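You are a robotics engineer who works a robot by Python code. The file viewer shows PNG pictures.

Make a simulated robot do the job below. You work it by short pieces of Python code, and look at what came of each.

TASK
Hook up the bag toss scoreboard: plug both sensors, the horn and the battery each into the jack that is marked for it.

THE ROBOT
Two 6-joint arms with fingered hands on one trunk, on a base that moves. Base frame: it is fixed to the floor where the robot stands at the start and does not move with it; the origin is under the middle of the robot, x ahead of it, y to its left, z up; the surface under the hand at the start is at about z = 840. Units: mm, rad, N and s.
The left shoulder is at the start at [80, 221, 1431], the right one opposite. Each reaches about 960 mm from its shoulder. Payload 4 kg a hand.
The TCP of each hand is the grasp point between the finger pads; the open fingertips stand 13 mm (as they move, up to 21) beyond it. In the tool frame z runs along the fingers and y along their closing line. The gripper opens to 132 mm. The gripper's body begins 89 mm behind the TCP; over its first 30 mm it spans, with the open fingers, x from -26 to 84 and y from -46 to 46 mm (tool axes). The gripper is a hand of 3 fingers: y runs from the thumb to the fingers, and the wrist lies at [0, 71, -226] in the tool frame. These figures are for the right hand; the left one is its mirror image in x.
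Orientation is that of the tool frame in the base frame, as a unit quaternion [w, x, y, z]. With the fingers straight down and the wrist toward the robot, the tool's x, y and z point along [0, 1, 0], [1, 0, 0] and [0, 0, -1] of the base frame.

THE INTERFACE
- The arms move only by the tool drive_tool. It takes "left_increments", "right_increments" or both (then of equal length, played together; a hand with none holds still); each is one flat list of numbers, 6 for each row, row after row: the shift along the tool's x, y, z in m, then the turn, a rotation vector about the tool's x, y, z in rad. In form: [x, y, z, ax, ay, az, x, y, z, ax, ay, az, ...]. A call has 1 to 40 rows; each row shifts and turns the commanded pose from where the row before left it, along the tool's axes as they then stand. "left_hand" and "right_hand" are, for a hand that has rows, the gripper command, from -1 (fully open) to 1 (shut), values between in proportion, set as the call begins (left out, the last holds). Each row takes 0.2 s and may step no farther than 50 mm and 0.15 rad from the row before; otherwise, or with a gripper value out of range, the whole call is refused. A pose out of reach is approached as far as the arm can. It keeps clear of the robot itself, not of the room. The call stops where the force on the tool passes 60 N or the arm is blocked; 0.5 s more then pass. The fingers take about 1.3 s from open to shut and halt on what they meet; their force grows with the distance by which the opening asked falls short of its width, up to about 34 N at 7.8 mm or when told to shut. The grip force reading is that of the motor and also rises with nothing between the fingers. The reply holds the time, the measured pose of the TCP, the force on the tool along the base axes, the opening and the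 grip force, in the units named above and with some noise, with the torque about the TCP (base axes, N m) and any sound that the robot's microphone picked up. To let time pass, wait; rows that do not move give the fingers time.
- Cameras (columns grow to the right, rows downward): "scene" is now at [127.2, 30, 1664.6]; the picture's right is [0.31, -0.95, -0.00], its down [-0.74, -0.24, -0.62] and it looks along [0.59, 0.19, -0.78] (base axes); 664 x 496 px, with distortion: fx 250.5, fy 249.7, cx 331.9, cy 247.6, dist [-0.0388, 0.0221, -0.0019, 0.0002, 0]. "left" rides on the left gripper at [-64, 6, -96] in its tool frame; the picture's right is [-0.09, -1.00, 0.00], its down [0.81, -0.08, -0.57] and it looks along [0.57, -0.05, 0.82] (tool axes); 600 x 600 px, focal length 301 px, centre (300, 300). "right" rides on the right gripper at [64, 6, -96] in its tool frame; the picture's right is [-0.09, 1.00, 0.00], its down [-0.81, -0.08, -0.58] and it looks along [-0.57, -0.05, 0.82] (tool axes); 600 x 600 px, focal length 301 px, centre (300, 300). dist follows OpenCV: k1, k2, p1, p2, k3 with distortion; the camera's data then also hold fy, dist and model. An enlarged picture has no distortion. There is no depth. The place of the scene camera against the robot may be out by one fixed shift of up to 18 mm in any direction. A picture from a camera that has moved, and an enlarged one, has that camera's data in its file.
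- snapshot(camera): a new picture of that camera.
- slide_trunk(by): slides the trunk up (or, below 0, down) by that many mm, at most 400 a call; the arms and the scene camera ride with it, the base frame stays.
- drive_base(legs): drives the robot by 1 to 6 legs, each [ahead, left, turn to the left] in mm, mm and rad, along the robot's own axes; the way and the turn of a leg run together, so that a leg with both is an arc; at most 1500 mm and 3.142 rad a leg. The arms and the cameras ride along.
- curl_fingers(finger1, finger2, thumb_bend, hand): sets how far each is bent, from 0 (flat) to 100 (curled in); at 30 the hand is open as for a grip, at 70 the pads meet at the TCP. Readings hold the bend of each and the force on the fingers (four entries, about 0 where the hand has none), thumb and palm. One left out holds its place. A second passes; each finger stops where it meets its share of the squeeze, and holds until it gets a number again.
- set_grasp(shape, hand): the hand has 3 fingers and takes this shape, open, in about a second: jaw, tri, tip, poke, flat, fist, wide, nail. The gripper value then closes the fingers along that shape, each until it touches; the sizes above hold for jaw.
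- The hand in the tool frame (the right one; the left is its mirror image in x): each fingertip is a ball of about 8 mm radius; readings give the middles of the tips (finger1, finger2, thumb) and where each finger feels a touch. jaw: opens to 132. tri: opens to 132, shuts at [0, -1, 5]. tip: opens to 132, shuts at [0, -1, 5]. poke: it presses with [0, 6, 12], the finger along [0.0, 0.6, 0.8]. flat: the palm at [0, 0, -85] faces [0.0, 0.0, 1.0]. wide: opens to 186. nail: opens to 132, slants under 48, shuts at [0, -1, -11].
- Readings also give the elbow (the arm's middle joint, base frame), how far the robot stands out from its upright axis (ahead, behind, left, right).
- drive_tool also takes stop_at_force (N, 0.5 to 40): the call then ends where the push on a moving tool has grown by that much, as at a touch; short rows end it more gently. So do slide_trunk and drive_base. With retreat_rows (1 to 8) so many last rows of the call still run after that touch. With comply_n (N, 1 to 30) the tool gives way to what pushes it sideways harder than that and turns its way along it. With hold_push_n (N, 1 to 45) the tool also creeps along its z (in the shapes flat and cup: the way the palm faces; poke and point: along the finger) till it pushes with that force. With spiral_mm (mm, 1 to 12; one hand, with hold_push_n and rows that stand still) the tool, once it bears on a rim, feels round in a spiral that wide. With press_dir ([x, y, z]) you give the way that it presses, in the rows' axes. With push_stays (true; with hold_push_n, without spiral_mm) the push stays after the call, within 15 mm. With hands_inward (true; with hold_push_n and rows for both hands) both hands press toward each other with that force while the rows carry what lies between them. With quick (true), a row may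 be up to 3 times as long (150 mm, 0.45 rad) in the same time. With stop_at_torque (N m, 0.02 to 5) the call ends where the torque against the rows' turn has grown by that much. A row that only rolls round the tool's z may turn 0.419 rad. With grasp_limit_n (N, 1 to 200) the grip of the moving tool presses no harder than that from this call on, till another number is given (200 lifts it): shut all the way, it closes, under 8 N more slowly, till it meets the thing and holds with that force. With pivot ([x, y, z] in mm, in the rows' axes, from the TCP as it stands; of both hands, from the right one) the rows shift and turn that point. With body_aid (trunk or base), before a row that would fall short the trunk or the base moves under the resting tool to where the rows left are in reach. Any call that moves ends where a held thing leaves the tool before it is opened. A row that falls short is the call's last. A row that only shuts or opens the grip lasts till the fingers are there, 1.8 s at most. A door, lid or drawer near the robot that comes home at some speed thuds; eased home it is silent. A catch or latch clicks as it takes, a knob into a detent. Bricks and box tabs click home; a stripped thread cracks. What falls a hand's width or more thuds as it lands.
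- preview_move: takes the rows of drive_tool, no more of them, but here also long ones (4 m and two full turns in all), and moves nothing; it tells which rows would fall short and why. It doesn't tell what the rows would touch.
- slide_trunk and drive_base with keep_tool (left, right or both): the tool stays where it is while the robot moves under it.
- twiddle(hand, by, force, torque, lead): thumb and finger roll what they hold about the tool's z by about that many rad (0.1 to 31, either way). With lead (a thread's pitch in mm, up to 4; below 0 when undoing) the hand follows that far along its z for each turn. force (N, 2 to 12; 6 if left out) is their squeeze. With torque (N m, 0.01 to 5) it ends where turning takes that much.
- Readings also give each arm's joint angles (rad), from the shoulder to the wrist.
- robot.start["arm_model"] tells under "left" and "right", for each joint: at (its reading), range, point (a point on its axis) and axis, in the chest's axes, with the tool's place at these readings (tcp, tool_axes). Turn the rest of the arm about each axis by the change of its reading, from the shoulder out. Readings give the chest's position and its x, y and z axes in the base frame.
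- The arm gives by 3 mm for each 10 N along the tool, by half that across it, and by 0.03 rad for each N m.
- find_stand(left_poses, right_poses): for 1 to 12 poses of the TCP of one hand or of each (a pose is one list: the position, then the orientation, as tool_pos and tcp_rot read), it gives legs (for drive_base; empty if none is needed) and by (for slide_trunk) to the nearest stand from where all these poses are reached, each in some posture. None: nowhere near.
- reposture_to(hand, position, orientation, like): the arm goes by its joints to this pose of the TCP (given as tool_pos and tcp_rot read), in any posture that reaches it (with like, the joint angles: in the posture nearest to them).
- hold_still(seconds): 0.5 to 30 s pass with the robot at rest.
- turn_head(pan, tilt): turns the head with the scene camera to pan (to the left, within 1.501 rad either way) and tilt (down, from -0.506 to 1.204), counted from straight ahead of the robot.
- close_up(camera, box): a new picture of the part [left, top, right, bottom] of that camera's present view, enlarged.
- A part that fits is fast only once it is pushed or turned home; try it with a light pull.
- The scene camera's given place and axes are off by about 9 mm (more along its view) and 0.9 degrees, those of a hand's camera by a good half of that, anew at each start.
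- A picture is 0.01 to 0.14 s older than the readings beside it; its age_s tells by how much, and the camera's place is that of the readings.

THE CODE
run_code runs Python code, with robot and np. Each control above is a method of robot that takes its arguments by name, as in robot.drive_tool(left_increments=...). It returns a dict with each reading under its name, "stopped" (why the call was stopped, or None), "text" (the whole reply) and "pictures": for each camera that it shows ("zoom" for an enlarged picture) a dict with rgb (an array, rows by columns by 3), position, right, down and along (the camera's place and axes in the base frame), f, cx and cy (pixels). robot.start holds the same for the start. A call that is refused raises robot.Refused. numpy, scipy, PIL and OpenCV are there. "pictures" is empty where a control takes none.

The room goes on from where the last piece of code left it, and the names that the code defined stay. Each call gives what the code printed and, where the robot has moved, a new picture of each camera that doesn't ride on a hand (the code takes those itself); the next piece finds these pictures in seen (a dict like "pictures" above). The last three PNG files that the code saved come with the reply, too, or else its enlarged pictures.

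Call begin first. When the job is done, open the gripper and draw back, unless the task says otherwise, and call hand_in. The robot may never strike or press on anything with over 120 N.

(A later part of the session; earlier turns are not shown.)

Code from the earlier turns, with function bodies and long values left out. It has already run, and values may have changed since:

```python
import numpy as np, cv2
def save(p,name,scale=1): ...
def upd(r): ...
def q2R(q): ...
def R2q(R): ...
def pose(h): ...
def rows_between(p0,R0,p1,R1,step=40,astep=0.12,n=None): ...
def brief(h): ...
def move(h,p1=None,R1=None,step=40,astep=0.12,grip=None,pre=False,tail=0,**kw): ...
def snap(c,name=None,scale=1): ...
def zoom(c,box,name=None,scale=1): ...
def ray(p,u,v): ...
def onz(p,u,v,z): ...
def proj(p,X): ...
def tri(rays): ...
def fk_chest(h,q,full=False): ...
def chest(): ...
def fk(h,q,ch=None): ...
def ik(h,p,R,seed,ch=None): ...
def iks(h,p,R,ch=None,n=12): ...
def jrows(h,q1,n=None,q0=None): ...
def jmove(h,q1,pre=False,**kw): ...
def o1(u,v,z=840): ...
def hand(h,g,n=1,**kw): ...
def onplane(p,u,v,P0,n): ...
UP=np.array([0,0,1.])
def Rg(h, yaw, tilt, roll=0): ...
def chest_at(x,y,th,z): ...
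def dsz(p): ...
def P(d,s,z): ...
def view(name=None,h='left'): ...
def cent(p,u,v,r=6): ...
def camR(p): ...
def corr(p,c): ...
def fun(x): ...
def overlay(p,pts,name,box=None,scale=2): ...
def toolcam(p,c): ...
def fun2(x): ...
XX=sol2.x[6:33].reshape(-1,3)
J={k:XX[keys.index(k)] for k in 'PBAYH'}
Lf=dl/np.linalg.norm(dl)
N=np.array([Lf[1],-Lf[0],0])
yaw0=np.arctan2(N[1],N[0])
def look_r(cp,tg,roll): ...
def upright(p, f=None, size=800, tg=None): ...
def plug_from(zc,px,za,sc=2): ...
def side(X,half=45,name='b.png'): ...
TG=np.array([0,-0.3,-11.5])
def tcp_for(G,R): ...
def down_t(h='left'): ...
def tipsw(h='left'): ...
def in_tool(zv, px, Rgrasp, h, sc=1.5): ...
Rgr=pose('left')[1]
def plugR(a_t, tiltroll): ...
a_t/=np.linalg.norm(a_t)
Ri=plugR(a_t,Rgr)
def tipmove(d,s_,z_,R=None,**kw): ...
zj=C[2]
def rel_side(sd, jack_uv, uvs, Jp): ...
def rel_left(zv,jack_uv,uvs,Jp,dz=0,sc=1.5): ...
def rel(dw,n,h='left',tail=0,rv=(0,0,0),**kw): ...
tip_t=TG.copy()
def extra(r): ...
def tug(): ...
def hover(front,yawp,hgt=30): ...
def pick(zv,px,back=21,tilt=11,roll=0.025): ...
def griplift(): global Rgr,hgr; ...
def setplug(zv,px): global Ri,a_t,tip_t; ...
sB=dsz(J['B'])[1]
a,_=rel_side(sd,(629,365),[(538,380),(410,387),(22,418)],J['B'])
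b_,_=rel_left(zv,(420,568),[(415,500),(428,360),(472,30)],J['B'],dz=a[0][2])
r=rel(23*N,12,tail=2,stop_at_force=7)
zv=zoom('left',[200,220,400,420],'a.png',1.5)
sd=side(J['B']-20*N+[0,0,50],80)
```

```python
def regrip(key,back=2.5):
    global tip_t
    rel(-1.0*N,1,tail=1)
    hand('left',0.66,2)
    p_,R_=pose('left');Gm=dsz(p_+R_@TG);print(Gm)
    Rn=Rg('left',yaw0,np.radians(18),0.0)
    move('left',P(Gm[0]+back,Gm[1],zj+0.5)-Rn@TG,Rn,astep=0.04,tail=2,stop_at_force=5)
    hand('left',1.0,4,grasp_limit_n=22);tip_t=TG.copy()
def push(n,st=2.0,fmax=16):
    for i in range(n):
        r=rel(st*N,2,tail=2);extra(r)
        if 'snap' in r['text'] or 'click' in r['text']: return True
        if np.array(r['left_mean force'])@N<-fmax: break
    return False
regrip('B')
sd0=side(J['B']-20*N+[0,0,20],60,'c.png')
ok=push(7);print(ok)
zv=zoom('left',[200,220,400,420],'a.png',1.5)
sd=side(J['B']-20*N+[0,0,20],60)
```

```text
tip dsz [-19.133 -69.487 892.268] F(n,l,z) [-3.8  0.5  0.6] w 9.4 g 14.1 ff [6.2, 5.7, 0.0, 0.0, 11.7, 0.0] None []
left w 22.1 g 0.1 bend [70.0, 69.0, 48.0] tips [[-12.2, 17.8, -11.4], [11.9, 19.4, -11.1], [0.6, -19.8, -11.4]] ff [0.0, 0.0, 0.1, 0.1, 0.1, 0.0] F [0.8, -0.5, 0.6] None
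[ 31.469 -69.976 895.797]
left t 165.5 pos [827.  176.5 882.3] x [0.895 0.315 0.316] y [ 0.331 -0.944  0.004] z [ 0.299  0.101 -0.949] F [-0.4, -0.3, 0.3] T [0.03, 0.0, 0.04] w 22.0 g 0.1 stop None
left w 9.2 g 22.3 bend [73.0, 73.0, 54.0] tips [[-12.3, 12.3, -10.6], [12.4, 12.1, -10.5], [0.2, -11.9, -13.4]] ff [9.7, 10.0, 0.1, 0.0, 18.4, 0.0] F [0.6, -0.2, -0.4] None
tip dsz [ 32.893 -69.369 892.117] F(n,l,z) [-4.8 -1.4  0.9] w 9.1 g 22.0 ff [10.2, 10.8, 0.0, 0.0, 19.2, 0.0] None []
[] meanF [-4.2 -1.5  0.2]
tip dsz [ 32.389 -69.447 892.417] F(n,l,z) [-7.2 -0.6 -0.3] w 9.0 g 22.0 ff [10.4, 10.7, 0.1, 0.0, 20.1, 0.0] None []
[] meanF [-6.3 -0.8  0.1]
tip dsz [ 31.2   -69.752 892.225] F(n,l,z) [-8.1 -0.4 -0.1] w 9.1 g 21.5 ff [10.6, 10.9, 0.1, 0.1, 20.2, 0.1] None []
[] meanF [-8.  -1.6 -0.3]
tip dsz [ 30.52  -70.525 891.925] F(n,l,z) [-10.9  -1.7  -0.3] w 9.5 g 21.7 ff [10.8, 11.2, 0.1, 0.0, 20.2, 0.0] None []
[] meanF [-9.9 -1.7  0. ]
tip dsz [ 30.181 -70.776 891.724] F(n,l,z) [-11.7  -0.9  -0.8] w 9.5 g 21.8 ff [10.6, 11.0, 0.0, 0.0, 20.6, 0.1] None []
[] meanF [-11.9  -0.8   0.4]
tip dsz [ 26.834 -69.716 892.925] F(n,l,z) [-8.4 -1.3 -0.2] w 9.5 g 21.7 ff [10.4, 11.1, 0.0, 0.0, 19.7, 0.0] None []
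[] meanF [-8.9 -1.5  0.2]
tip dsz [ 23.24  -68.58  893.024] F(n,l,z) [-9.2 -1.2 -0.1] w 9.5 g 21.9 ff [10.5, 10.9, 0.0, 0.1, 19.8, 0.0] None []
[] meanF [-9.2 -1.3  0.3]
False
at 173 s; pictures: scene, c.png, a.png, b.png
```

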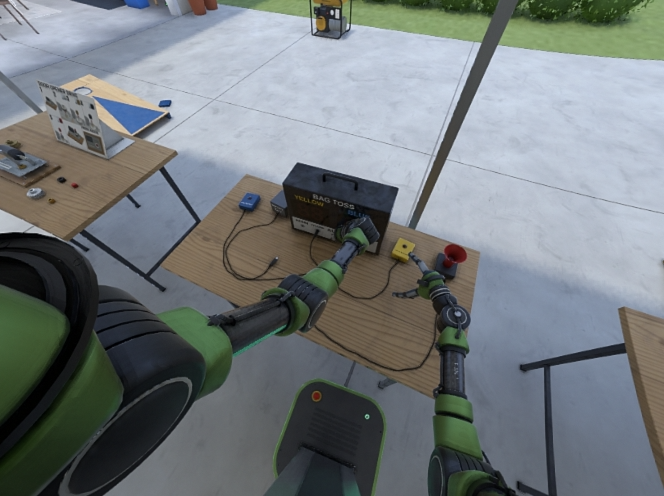

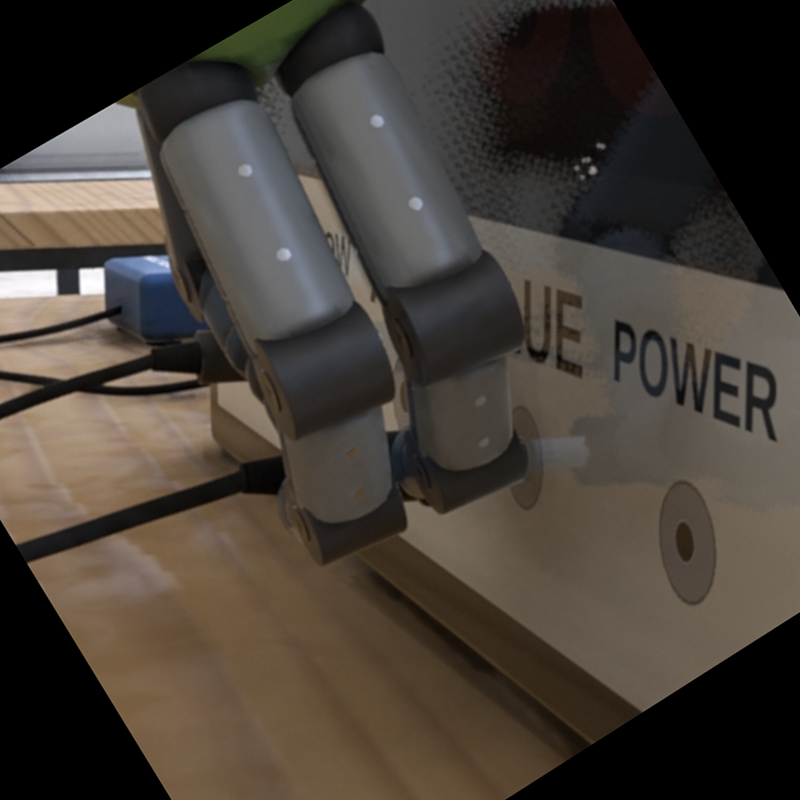

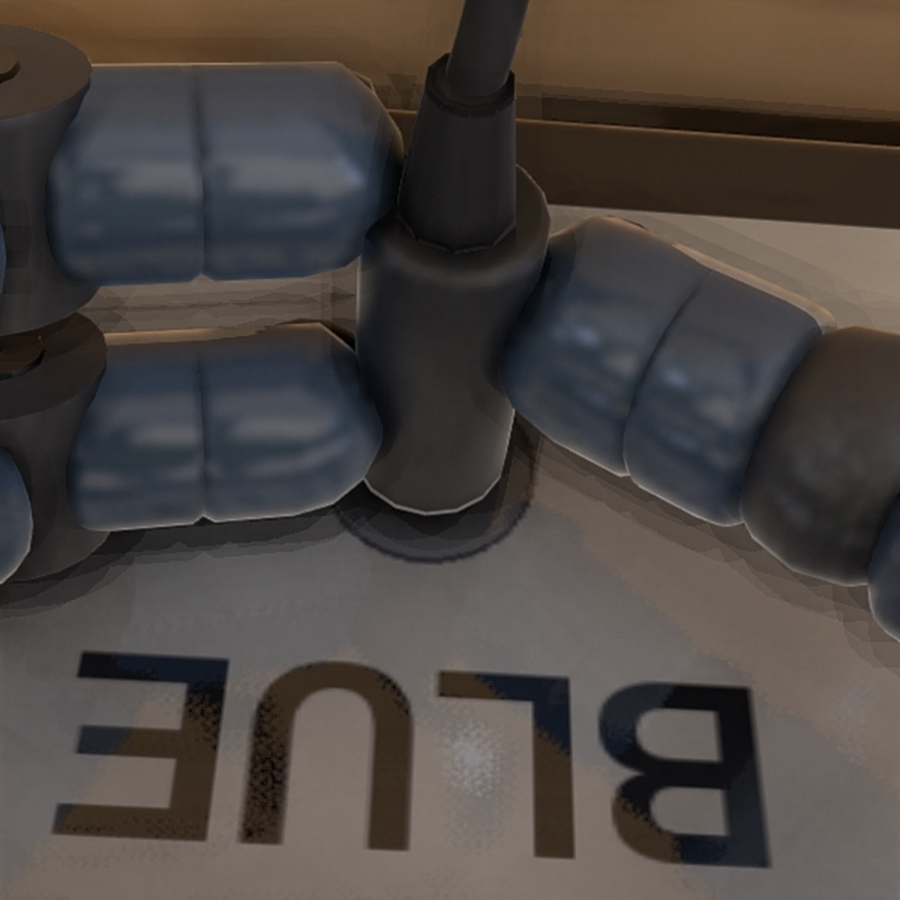

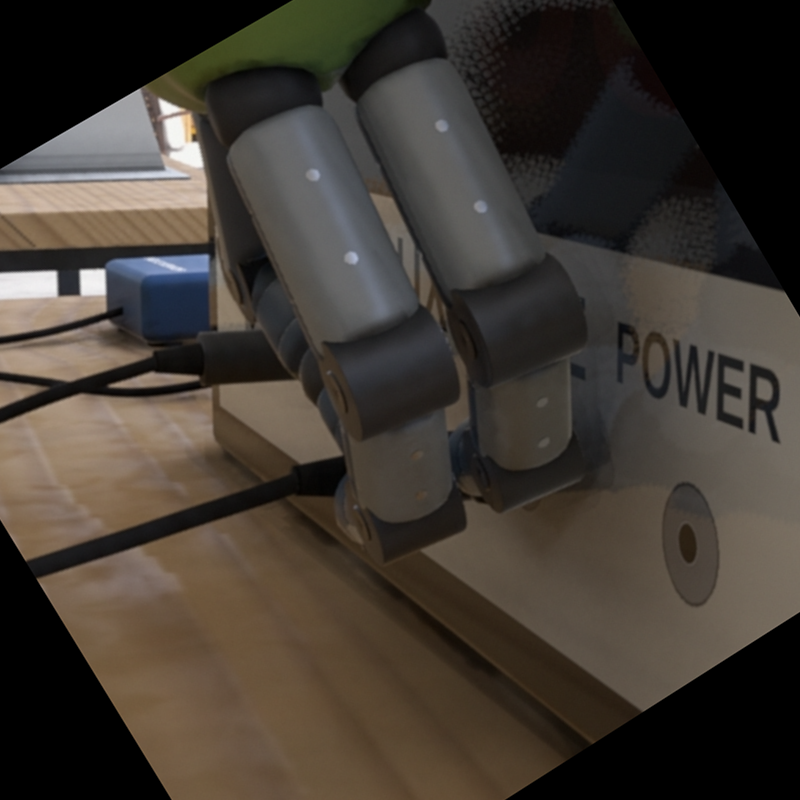

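```python
rel(-4.0*N,2,tail=1)
hand('left',0.68,2)
r=rel(-2.5*N-0.7*UP,1,tail=2)
hand('left',1.0,4,grasp_limit_n=22)
ok=push(6,st=1.8);print(ok)
zv=zoom('left',[200,220,400,420],'a.png',1.5)
sd=side(J['B']-20*N+[0,0,20],60)
```

```text
tip dsz [ 23.605 -70.881 892.302] F(n,l,z) [-0.4  0.3  0. ] w 9.4 g 22.1 ff [10.0, 9.8, 0.0, 0.1, 19.4, 0.0] None []
left w 20.2 g 0.0 bend [70.0, 70.0, 48.0] tips [[-12.1, 18.2, -11.2], [11.8, 17.8, -10.9], [-0.4, -18.4, -11.8]] ff [0.0, 0.1, 0.0, 0.0, 0.1, 0.1] F [0.0, 1.1, -0.5] None
tip dsz [ 27.621 -69.346 892.402] F(n,l,z) [ 0.3 -0.1  0.2] w 20.6 g 0.1 ff [0.0, 0.1, 0.0, 0.0, 0.0, 0.0] None []
left w 8.0 g 22.2 bend [74.0, 73.0, 55.0] tips [[-12.5, 10.2, -11.6], [12.1, 11.5, -10.9], [-0.5, -12.9, -13.0]] ff [7.7, 10.5, 0.1, 0.1, 18.3, 0.1] F [-2.0, 0.5, -0.5] None
tip dsz [ 27.183 -69.074 892.11 ] F(n,l,z) [-3.6  0.9 -0.7] w 7.5 g 22.1 ff [8.4, 10.7, 0.0, 0.1, 18.4, 0.0] None []
[] meanF [-3.   1.3 -0.3]
tip dsz [ 26.957 -69.705 891.516] F(n,l,z) [-8.8  0.9  0.8] w 7.5 g 21.9 ff [10.1, 10.9, 0.0, 0.1, 18.8, 0.0] None []
[] meanF [-8.3  0.5 -0. ]
tip dsz [ 26.419 -69.685 891.616] F(n,l,z) [-13.1   0.8  -0.6] w 7.5 g 21.8 ff [11.9, 10.9, 0.0, 0.0, 18.9, 0.0] None []
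[] meanF [-13.2   1.1  -1.2]
tip dsz [ 24.852 -68.864 892.916] F(n,l,z) [-12.6  -0.1   0.8] w 7.4 g 22.3 ff [11.5, 11.9, 0.0, 0.0, 19.9, 0.0] None ['heard: snap']
['heard: snap'] meanF [-12.1   0.3  -0.4]
True
at 182 s; pictures: scene, a.png, b.png
```

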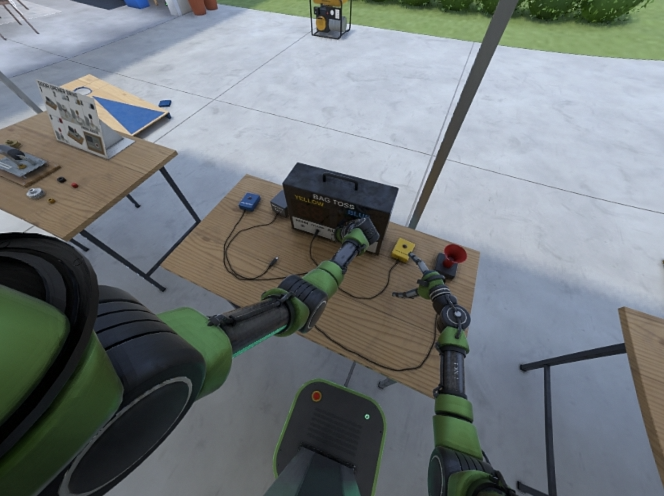

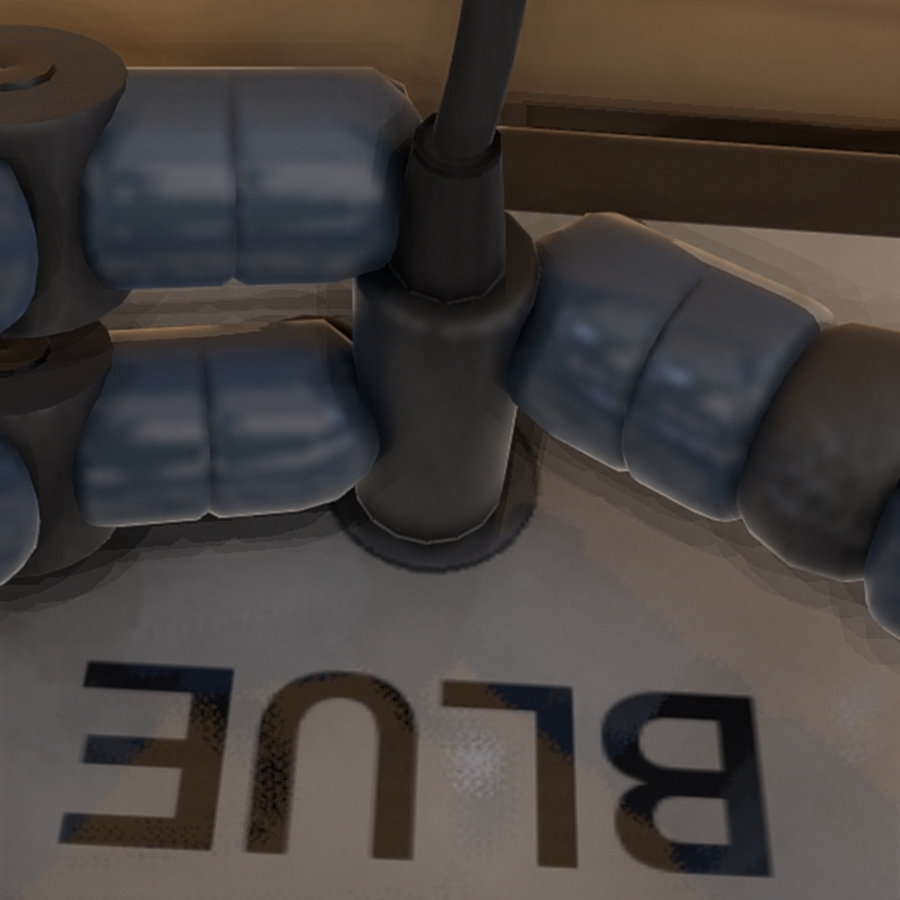

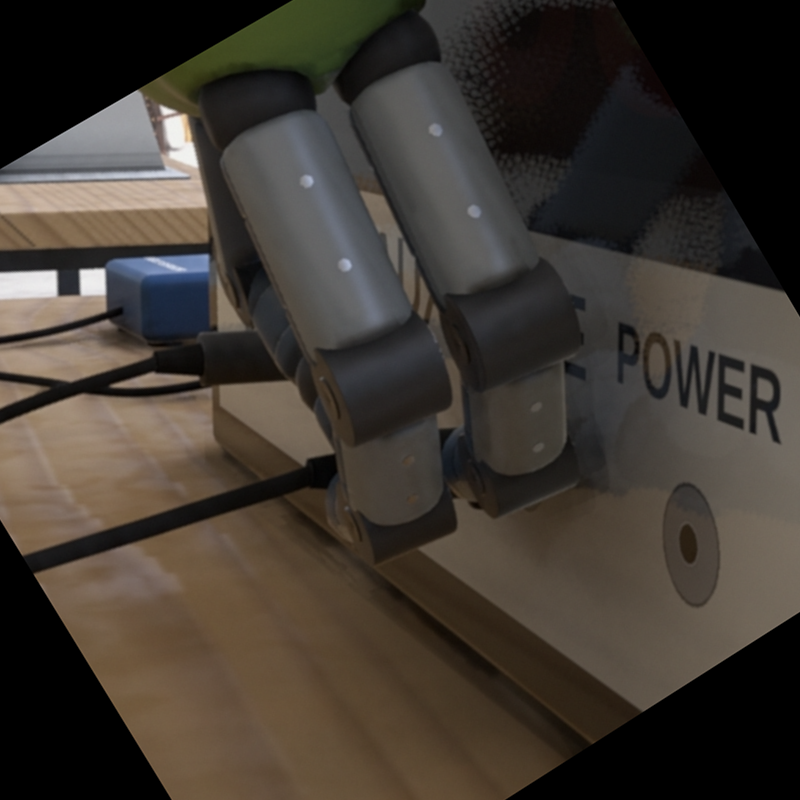

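```python
def tug():
    r=rel(-3*N,2,tail=2);extra(r)
    for i in range(6):
        if np.array(r['left_mean force'])@N>2.0: break
        r=rel(-1.2*N,1,tail=3);extra(r)
    f=np.array(r['left_mean force'])@N
    if f>0: r=rel(N*min(2.0,f*0.45),1,tail=2);extra(r)
def leave():
    hand('left',0.6,2)
    rel(-6*N+45*UP,4,tail=1)
    rel(-50*N+10*UP,3,tail=1)
tug();leave()
sd=side(J['B']-25*N+[0,0,0],35)
yh=np.radians(16);fh=XX[6]-30.5*np.array([np.cos(yh),np.sin(yh),0])
zv=hover(fh,yh,60)
zv=snap('left','a.png',1.5)
```

```text
tip dsz [ 25.035 -69.014 893.109] F(n,l,z) [-7.6  1.7 -1. ] w 7.3 g 21.6 ff [9.2, 10.9, 0.0, 0.0, 19.5, 0.0] None []
[] meanF [-7.5  1.7 -1. ]
tip dsz [ 25.125 -68.958 893.11 ] F(n,l,z) [-3.6  1.1 -0.5] w 7.1 g 22.8 ff [8.9, 11.3, 0.0, 0.1, 19.4, 0.0] None []
[] meanF [-4.7  1.  -0.5]
tip dsz [ 25.34  -70.156 892.81 ] F(n,l,z) [ 2.3 -0.6 -1.7] w 6.7 g 22.1 ff [7.7, 10.9, 0.0, 0.0, 18.1, 0.0] None []
[] meanF [ 0.6  0.6 -2.4]
tip dsz [ 25.562 -70.183 892.91 ] F(n,l,z) [ 4.1  0.8 -1.2] w 6.5 g 21.8 ff [7.1, 10.7, 0.1, 0.0, 18.2, 0.0] None []
[] meanF [ 3.1  1.1 -1.9]
tip dsz [ 25.434 -70.122 892.81 ] F(n,l,z) [ 0.1  1.7 -0.3] w 6.5 g 21.6 ff [7.8, 10.6, 0.2, 0.1, 18.6, 0.0] None []
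[] meanF [ 0.9  1.6 -1. ]
left w 27.1 g 0.0 bend [67.0, 68.0, 48.0] tips [[-12.5, 21.4, -10.9], [11.5, 21.1, -10.8], [0.7, -22.5, -12.0]] ff [0.0, 0.0, 0.0, 0.0, 0.0, 0.0] F [0.6, -0.3, -0.2] None
tip dsz [ 30.345 -69.011 938.71 ] F(n,l,z) [ 0.8 -0.3 -0.8] w 27.1 g 0.1 ff [0.0, 0.1, 0.0, 0.1, 0.0, 0.0] None []
tip dsz [ 80.371 -71.444 947.91 ] F(n,l,z) [ 0.9 -0.7  0.2] w 27.1 g 0.0 ff [0.0, 0.1, 0.0, 0.1, 0.0, 0.1] None []
left t 193.2 pos [631.7 137.3 936.8] x [0.941 0.279 0.19 ] y [ 0.28  -0.96   0.021] z [ 0.188  0.033 -0.982] F [-0.1, -1.3, -0.1] T [0.04, 0.06, 0.02] w 27.1 g 0.1 stop None
left t 194.6 pos [631.1 134.5 896.1] x [0.942 0.276 0.19 ] y [ 0.276 -0.961  0.025] z [ 0.189  0.029 -0.982] F [0.3, -1.0, -0.1] T [-0.02, 0.01, 0.03] w 27.1 g 0.0 stop None
at 195 s; pictures: scene, b.png, a.png
```

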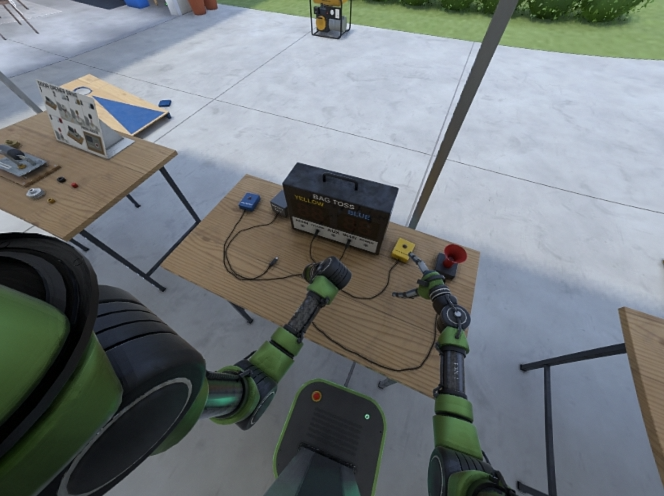

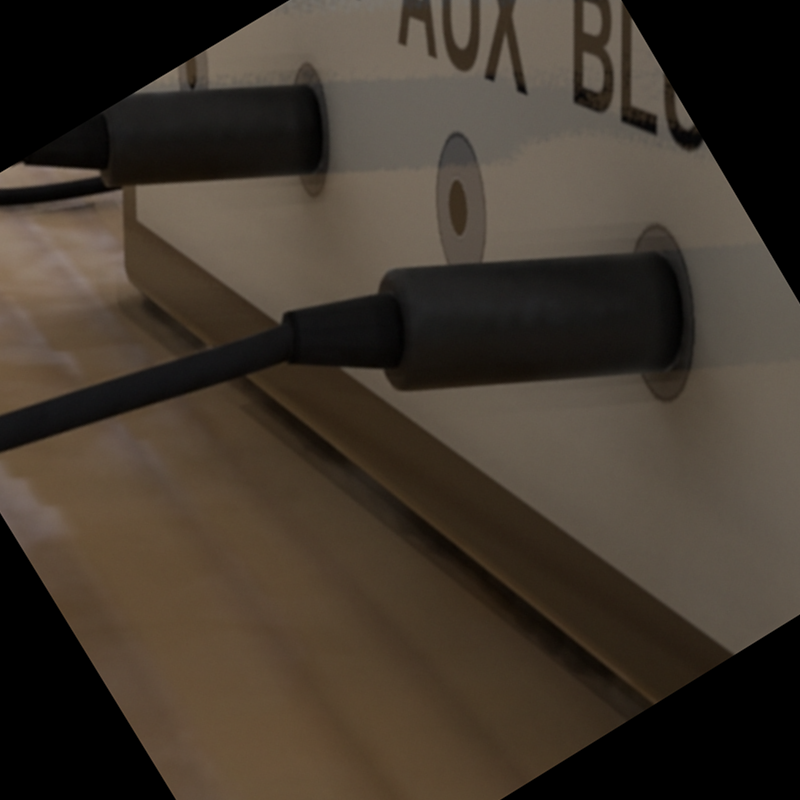

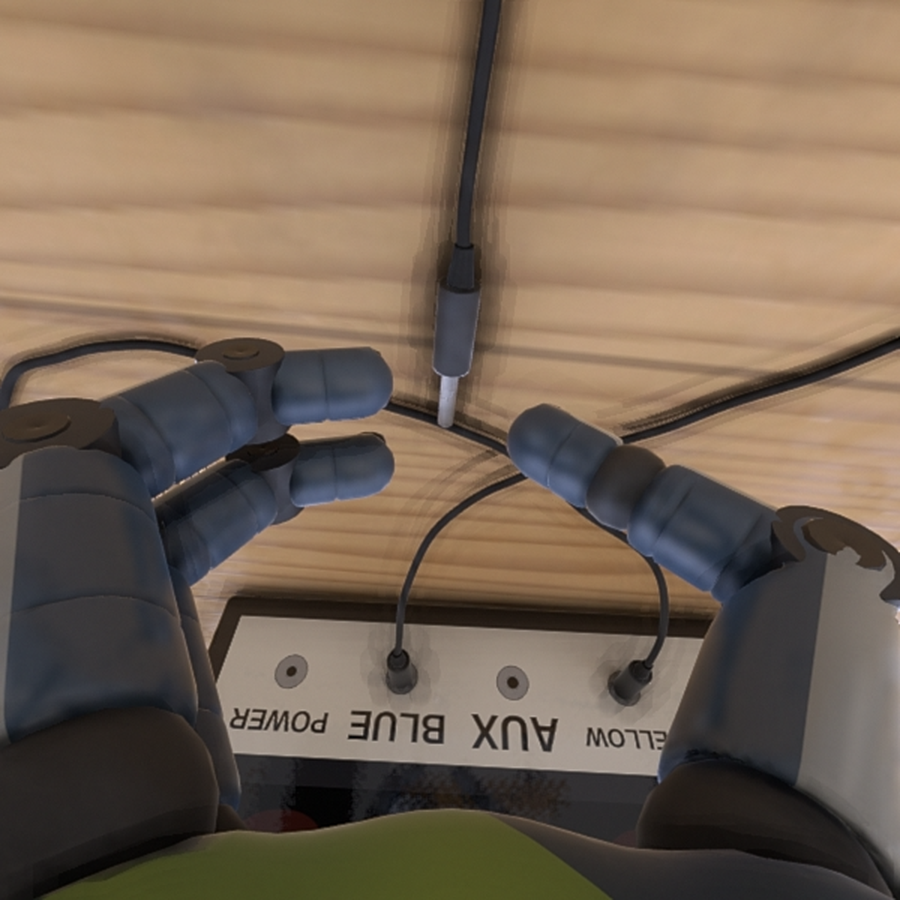

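```python
zv=hover(fh,yh,30)
```

```text
left t 195.1 pos [631.7 136.1 896.2] x [0.942 0.276 0.19 ] y [ 0.276 -0.961  0.025] z [ 0.189  0.029 -0.982] F [-0.7, -0.6, 0.1] T [-0.01, -0.01, -0.02] w 27.1 g 0.0 stop None
left t 196.2 pos [630.9 135.7 866.9] x [0.942 0.276 0.19 ] y [ 0.276 -0.961  0.025] z [ 0.189  0.029 -0.982] F [0.1, -0.3, 0.2] T [-0.02, -0.01, 0.0] w 27.1 g 0.0 stop None
at 196 s; pictures: scene, a.png
```

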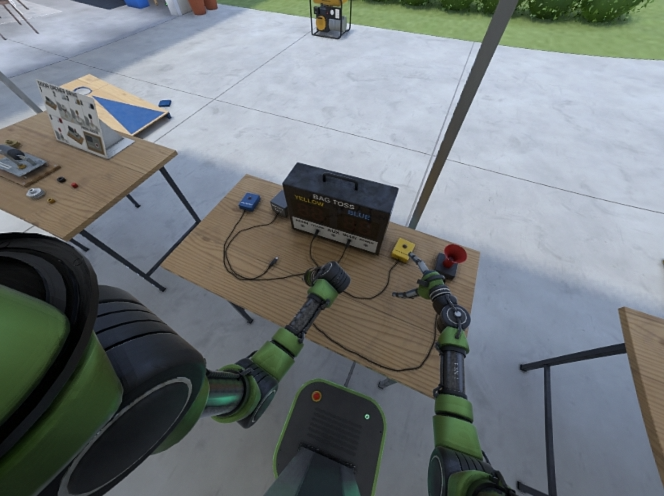

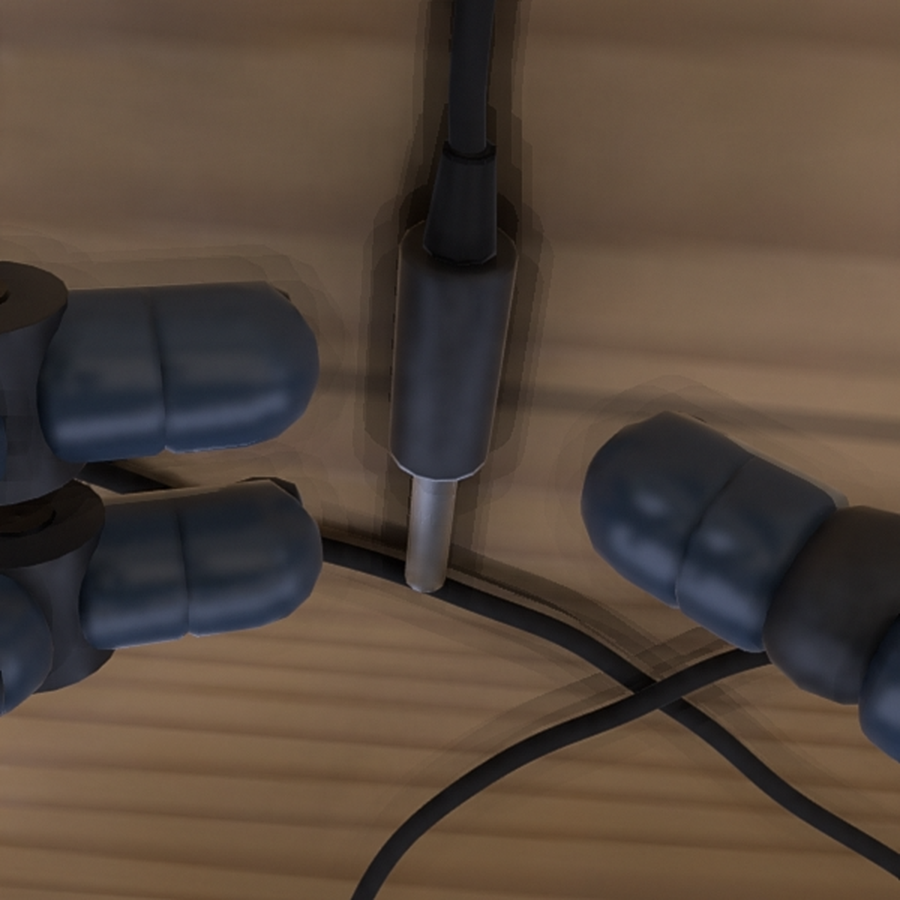

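```python
zv=pick(zv,dict(tip=(425,588),fl=(391,449),fr=(488,457),rl=(400,247),rr=(517,255),rel=(470,140)))
```

```text
front [650.195 142.317 847.5  ] rear [619.377 133.158 847.5  ] yaw 16.239587589195487 len 32.15095975559086 pin 29.378701606143764 dia 13.521967948695165 13.678872203527026
left t 197.1 pos [633.6 138.  846.4] x [0.943 0.276 0.187] y [ 0.276 -0.961  0.025] z [ 0.187  0.029 -0.982] F [0.4, -0.7, -0.1] T [-0.07, -0.02, -0.02] w 27.1 g 0.0 stop None
left t 199.2 pos [631.8 134.9 840.2] x [0.943 0.276 0.186] y [ 0.276 -0.961  0.024] z [ 0.185  0.028 -0.982] F [-0.1, 0.3, 1.4] T [0.02, 0.02, -0.03] w 26.6 g 0.0 stop stopped in row 8 (left hand): the force on the tool changed by as much as was asked; the commanded pose now lies on the row's line, as far along as the tool got
[0.0, 0.1, 0.0, 0.0, 1.5, 0.0] [629.59  134.863 851.49 ] [630.033 136.444 847.5  ]
left w 27.1 g 0.0 bend [67.0, 68.0, 48.0] tips [[-12.5, 21.4, -10.9], [11.5, 21.1, -10.8], [-0.6, -21.3, -12.7]] ff [0.0, 0.1, 0.0, 0.0, 3.4, 0.0] F [0.7, 0.9, 3.6] None
left t 200.6 pos [633.  133.6 839.6] x [0.943 0.276 0.187] y [ 0.276 -0.961  0.025] z [ 0.187  0.029 -0.982] F [0.7, 0.9, 3.6] T [0.06, 0.06, 0.0] w 27.1 g 0.0 stop None
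at 201 s; pictures: scene, a.png
```

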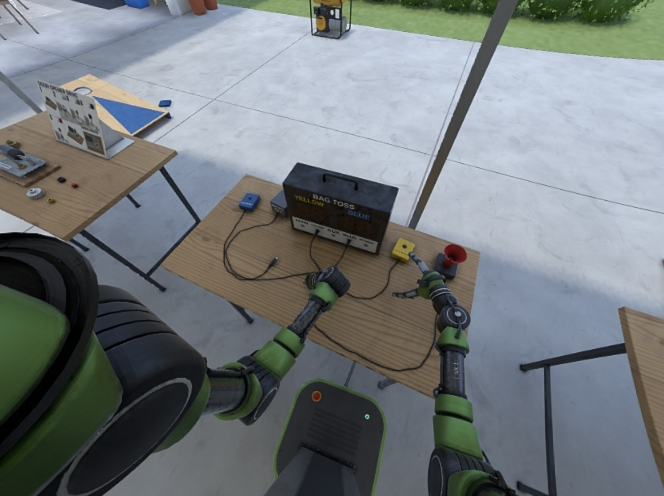

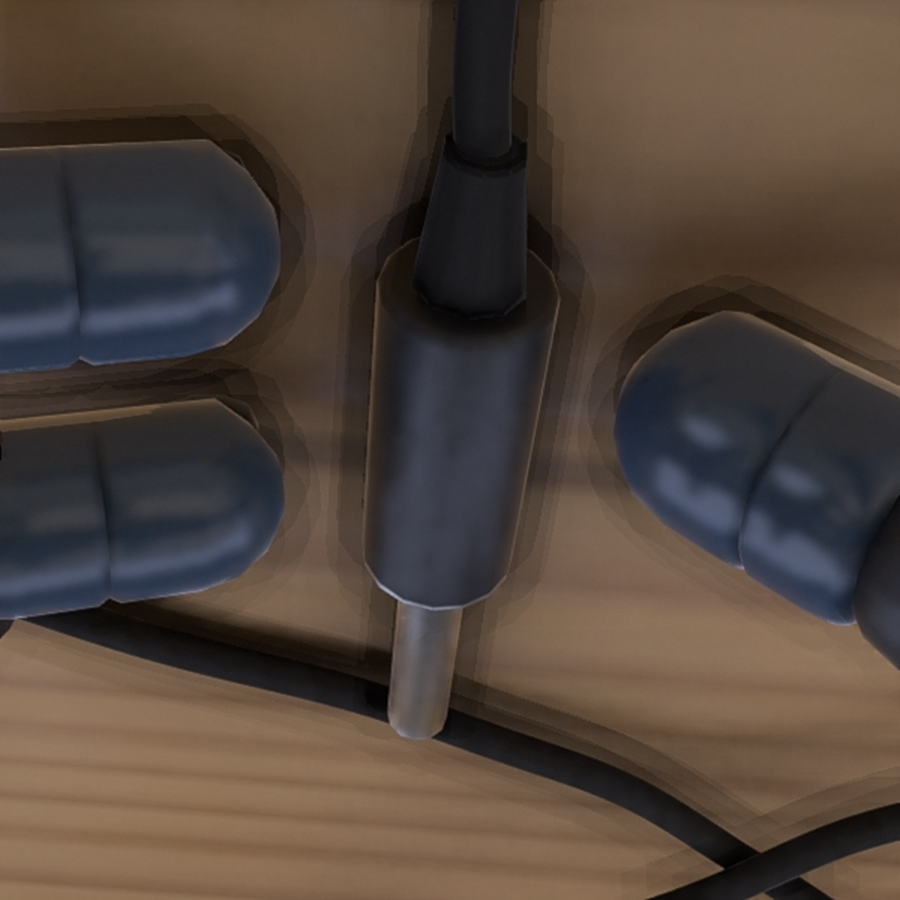

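```python
rel(2.5*UP,1,tail=1)
rel(1.8*N+0.7*Lf,1,tail=1)
r=hand('left',0.6,8,hold_push_n=4,press_dir=down_t());brief('left')
zv=griplift()
sd=side(pose('left')[0]+20*N+[0,0,10],35)
```

```text
tip dsz [229.727 -44.524 851.98 ] F(n,l,z) [ 0.3  0.3 -0.3] w 26.1 g 0.1 ff [0.0, 0.0, 0.1, 0.0, 0.1, 0.0] None []
tip dsz [228.12  -43.292 852.88 ] F(n,l,z) [0.  0.4 0.4] w 26.9 g 0.0 ff [0.0, 0.0, 0.1, 0.0, 0.0, 0.0] None []
left w 26.6 g 0.1 bend [67.0, 68.0, 48.0] tips [[-12.5, 21.4, -10.9], [11.5, 21.1, -10.8], [0.5, -22.2, -11.5]] ff [0.0, 0.0, 0.0, 0.1, 5.7, 0.0] F [-2.2, 0.8, 5.0] None
left t 204.0 pos [634.4 135.7 840.2] x [0.943 0.273 0.19 ] y [ 0.274 -0.961  0.021] z [ 0.188  0.033 -0.982] F [-2.2, 0.8, 5.0] T [0.1, 0.08, 0.0] w 26.6 g 0.1 stop None
left w 9.9 g 5.8 bend [72.0, 73.0, 54.0] tips [[-12.6, 12.1, -11.1], [12.1, 11.4, -11.4], [0.2, -12.8, -12.4]] ff [5.0, 2.5, 0.0, 0.0, 5.7, 0.1] F [0.5, -1.0, 4.1] None
left w 9.6 g 14.0 bend [72.0, 73.0, 54.0] tips [[-12.6, 12.1, -11.1], [12.1, 11.4, -11.4], [0.7, -12.7, -12.3]] ff [8.6, 5.7, 0.0, 0.0, 11.7, 0.0] F [0.3, -0.5, 3.8] None
left t 207.6 pos [634.1 137.  839.2] x [0.942 0.276 0.193] y [ 0.276 -0.961  0.031] z [ 0.194  0.024 -0.981] F [0.3, -0.5, 3.8] T [-0.03, 0.0, 0.01] w 9.6 g 14.0 stop None
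h 8.299999999999955
tip dsz [228.406 -44.772 875.166] F(n,l,z) [-1.   0.1 -0.3] w 9.4 g 9.5 ff [4.0, 3.7, 0.0, 0.1, 8.0, 0.1] None []
at 209 s; pictures: scene, c.png, a.png, b.png
```

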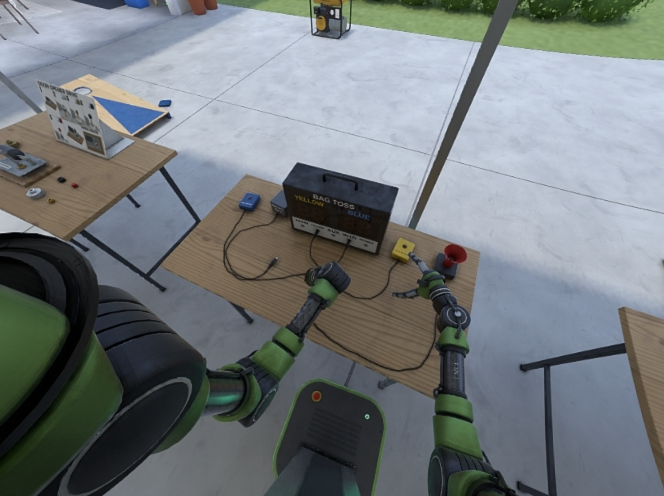

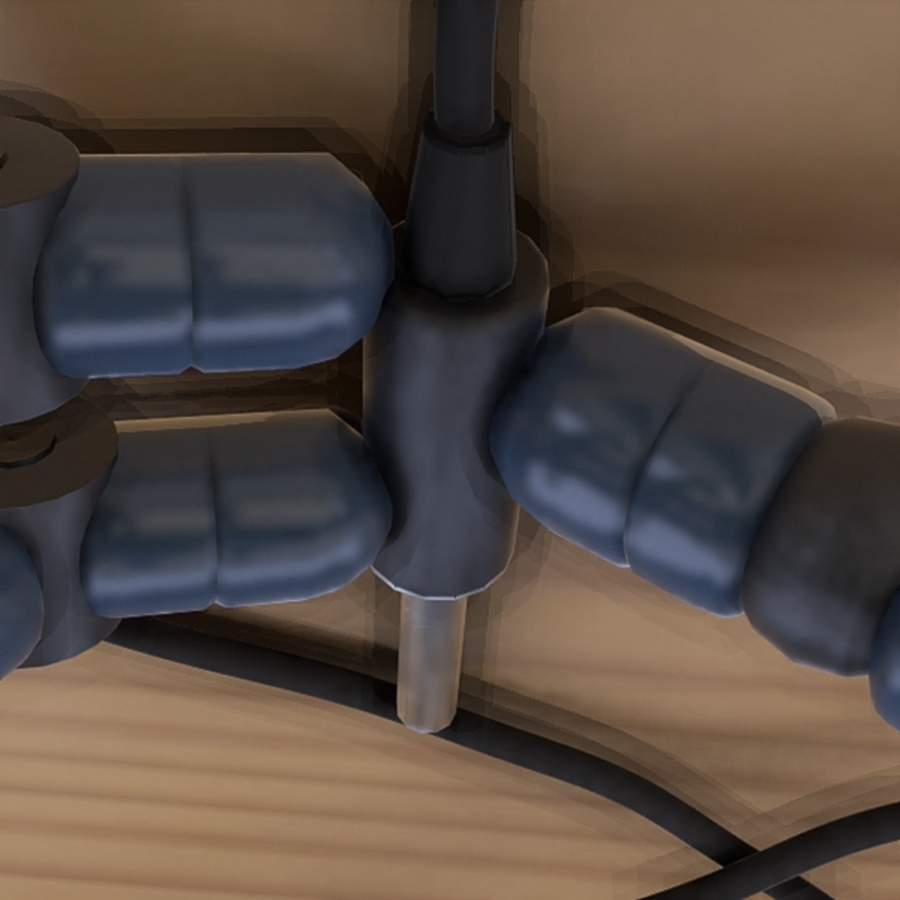

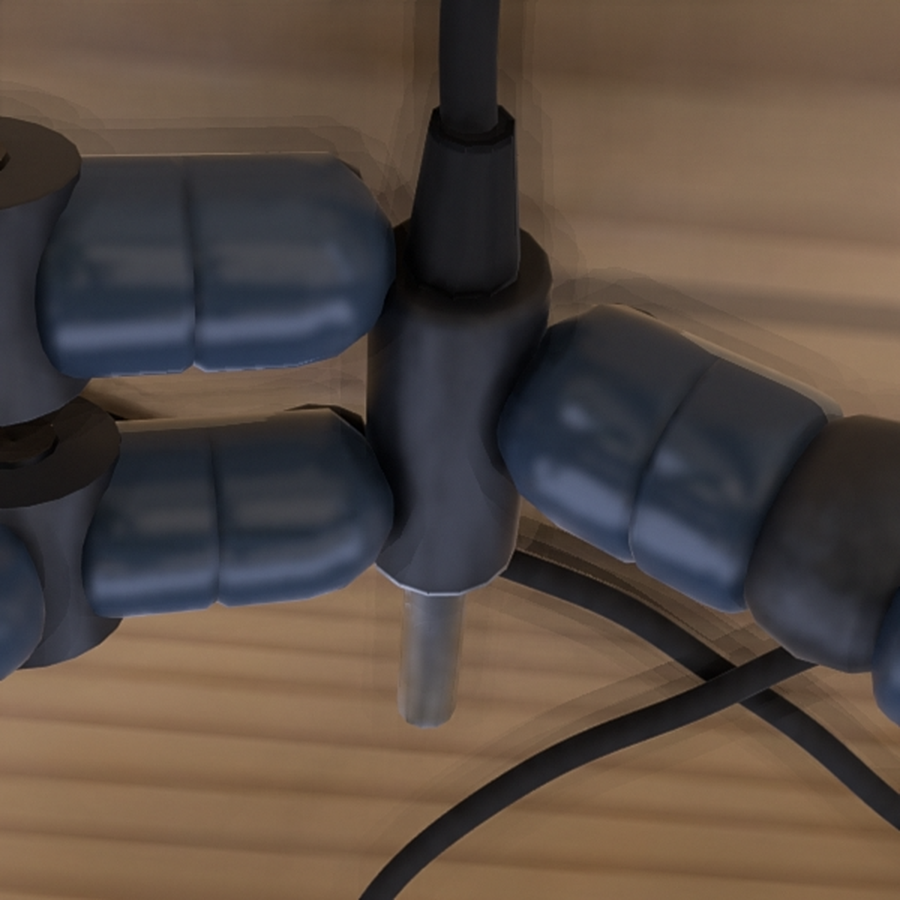

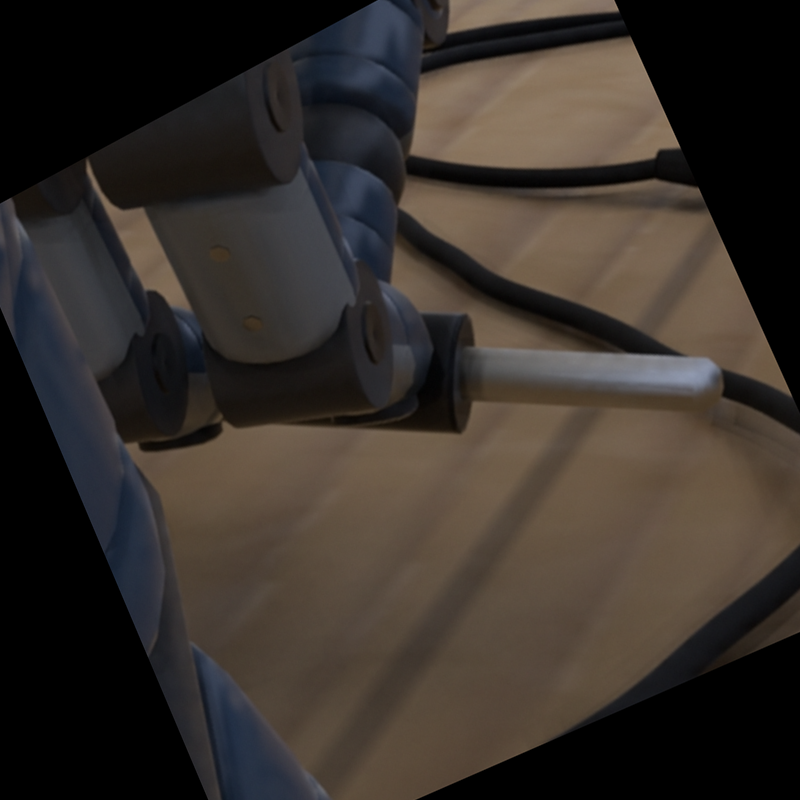

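```python
setplug(zv,dict(tip=(426,721),rel=(472,119)))
sH=dsz(J['H'])[1]
tipmove(160,-30,zj+15,step=15)
tipmove(85,110,zj+15,step=18)
tipmove(45,sH,zj+4,step=15)
tipmove(14,sH,zj,step=10,tail=2)
zv=zoom('left',[200,250,400,450],'a.png',1.5)
sd=side(J['H']-30*N+[0,0,5],32)
```

```text
{'tip': array([49.947, -2.228,  1.581]), 'rel': array([-24.15 ,   0.215, -12.893])}
[ 0.981 -0.032  0.192]
left t 210.2 pos [644.9 154.6 900.2] x [0.933 0.305 0.191] y [ 0.305 -0.952  0.03 ] z [ 0.191  0.03  -0.981] F [0.0, -0.1, -0.5] T [-0.01, -0.01, -0.02] w 9.4 g 10.1 stop None
left t 212.8 pos [666.1 315.2 899.6] x [0.933 0.305 0.191] y [ 0.305 -0.952  0.03 ] z [ 0.191  0.03  -0.981] F [0.4, 0.0, -0.7] T [0.01, 0.0, 0.01] w 9.4 g 9.8 stop None
left t 214.7 pos [695.5 353.8 888.8] x [0.93  0.31  0.199] y [ 0.311 -0.95   0.03 ] z [ 0.198  0.034 -0.98 ] F [0.2, 0.0, -0.8] T [-0.02, 0.0, 0.01] w 9.4 g 9.6 stop None
left t 216.0 pos [725.4 363.1 883.7] x [0.934 0.303 0.186] y [ 0.303 -0.953  0.033] z [ 0.188  0.025 -0.982] F [-0.6, 0.9, 0.6] T [-0.04, -0.01, -0.02] w 9.4 g 9.7 stop None
at 216 s; pictures: scene, a.png, b.png
```

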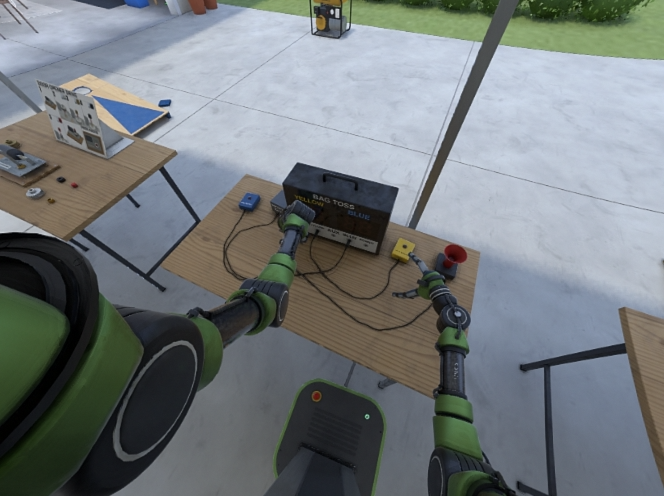

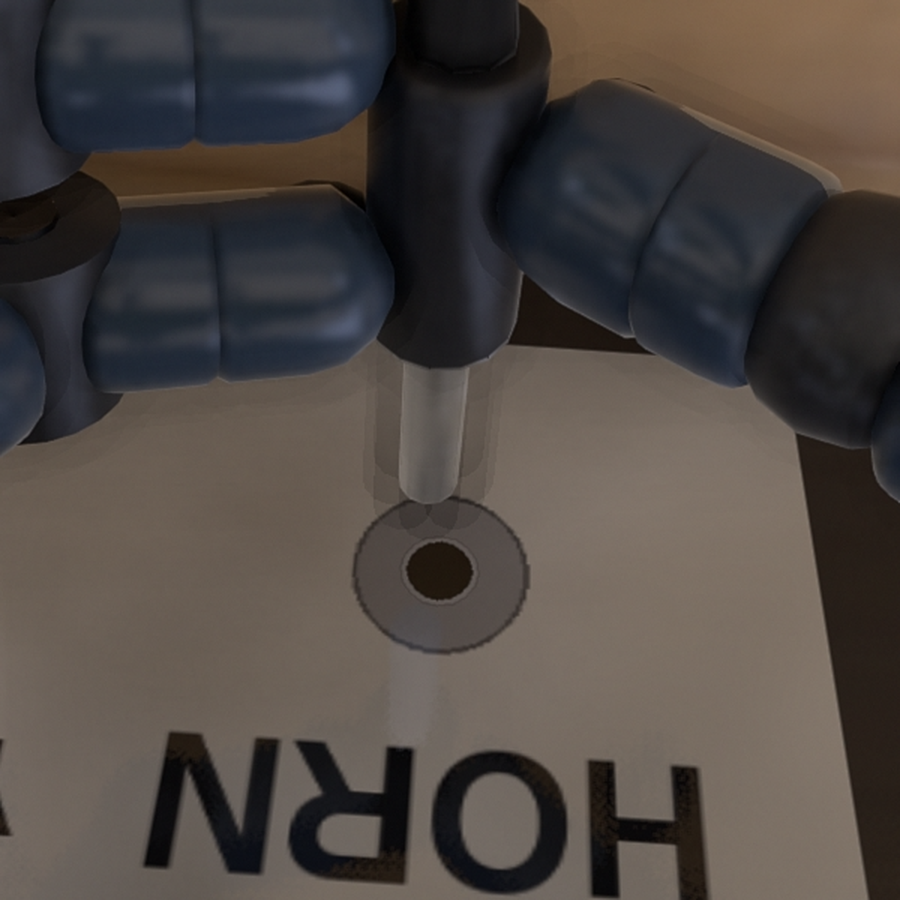

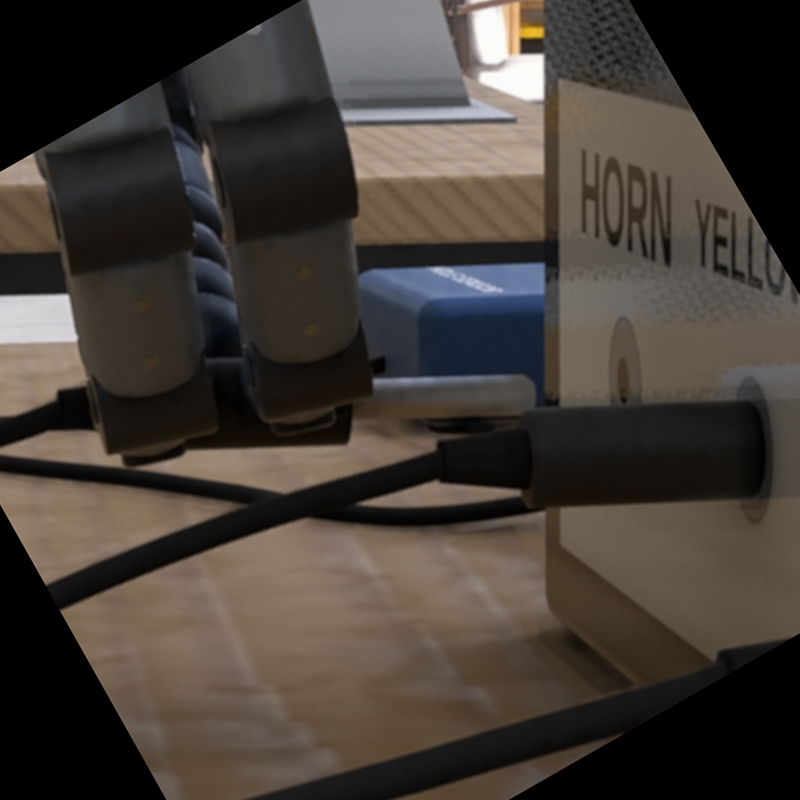

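```python
a,_=rel_side(sd,(623,372),[(536,395),(372,398),(58,409)],J['H']);print(a)
b_,_=rel_left(zv,(440,571),[(427,499),(435,363),(468,35)],J['H'],dz=a[0][2]);print(b_)
r=rel((a[0][0]-5)*N-b_[0][1]*Lf-a[0][2]*UP,4,tail=3,stop_at_force=4)
zv=zoom('left',[200,250,400,450],'a.png',1.5)
sd=side(J['H']-30*N+[0,0,5],32)
```

```text
[array([13.776, -0.   , -3.225]), array([39.46 , -0.   , -3.012]), array([87.457, -0.   , -3.41 ])]
[array([10.018, -2.096, -3.225]), array([34.811, -2.267, -3.225]), array([76.068, -1.489, -3.225])]
tip dsz [  5.394 139.866 895.081] F(n,l,z) [-0.   0.8 -0.5] w 9.4 g 9.8 ff [4.0, 3.4, 0.0, 0.1, 7.8, 0.1] None []
at 218 s; pictures: scene, a.png, b.png
```

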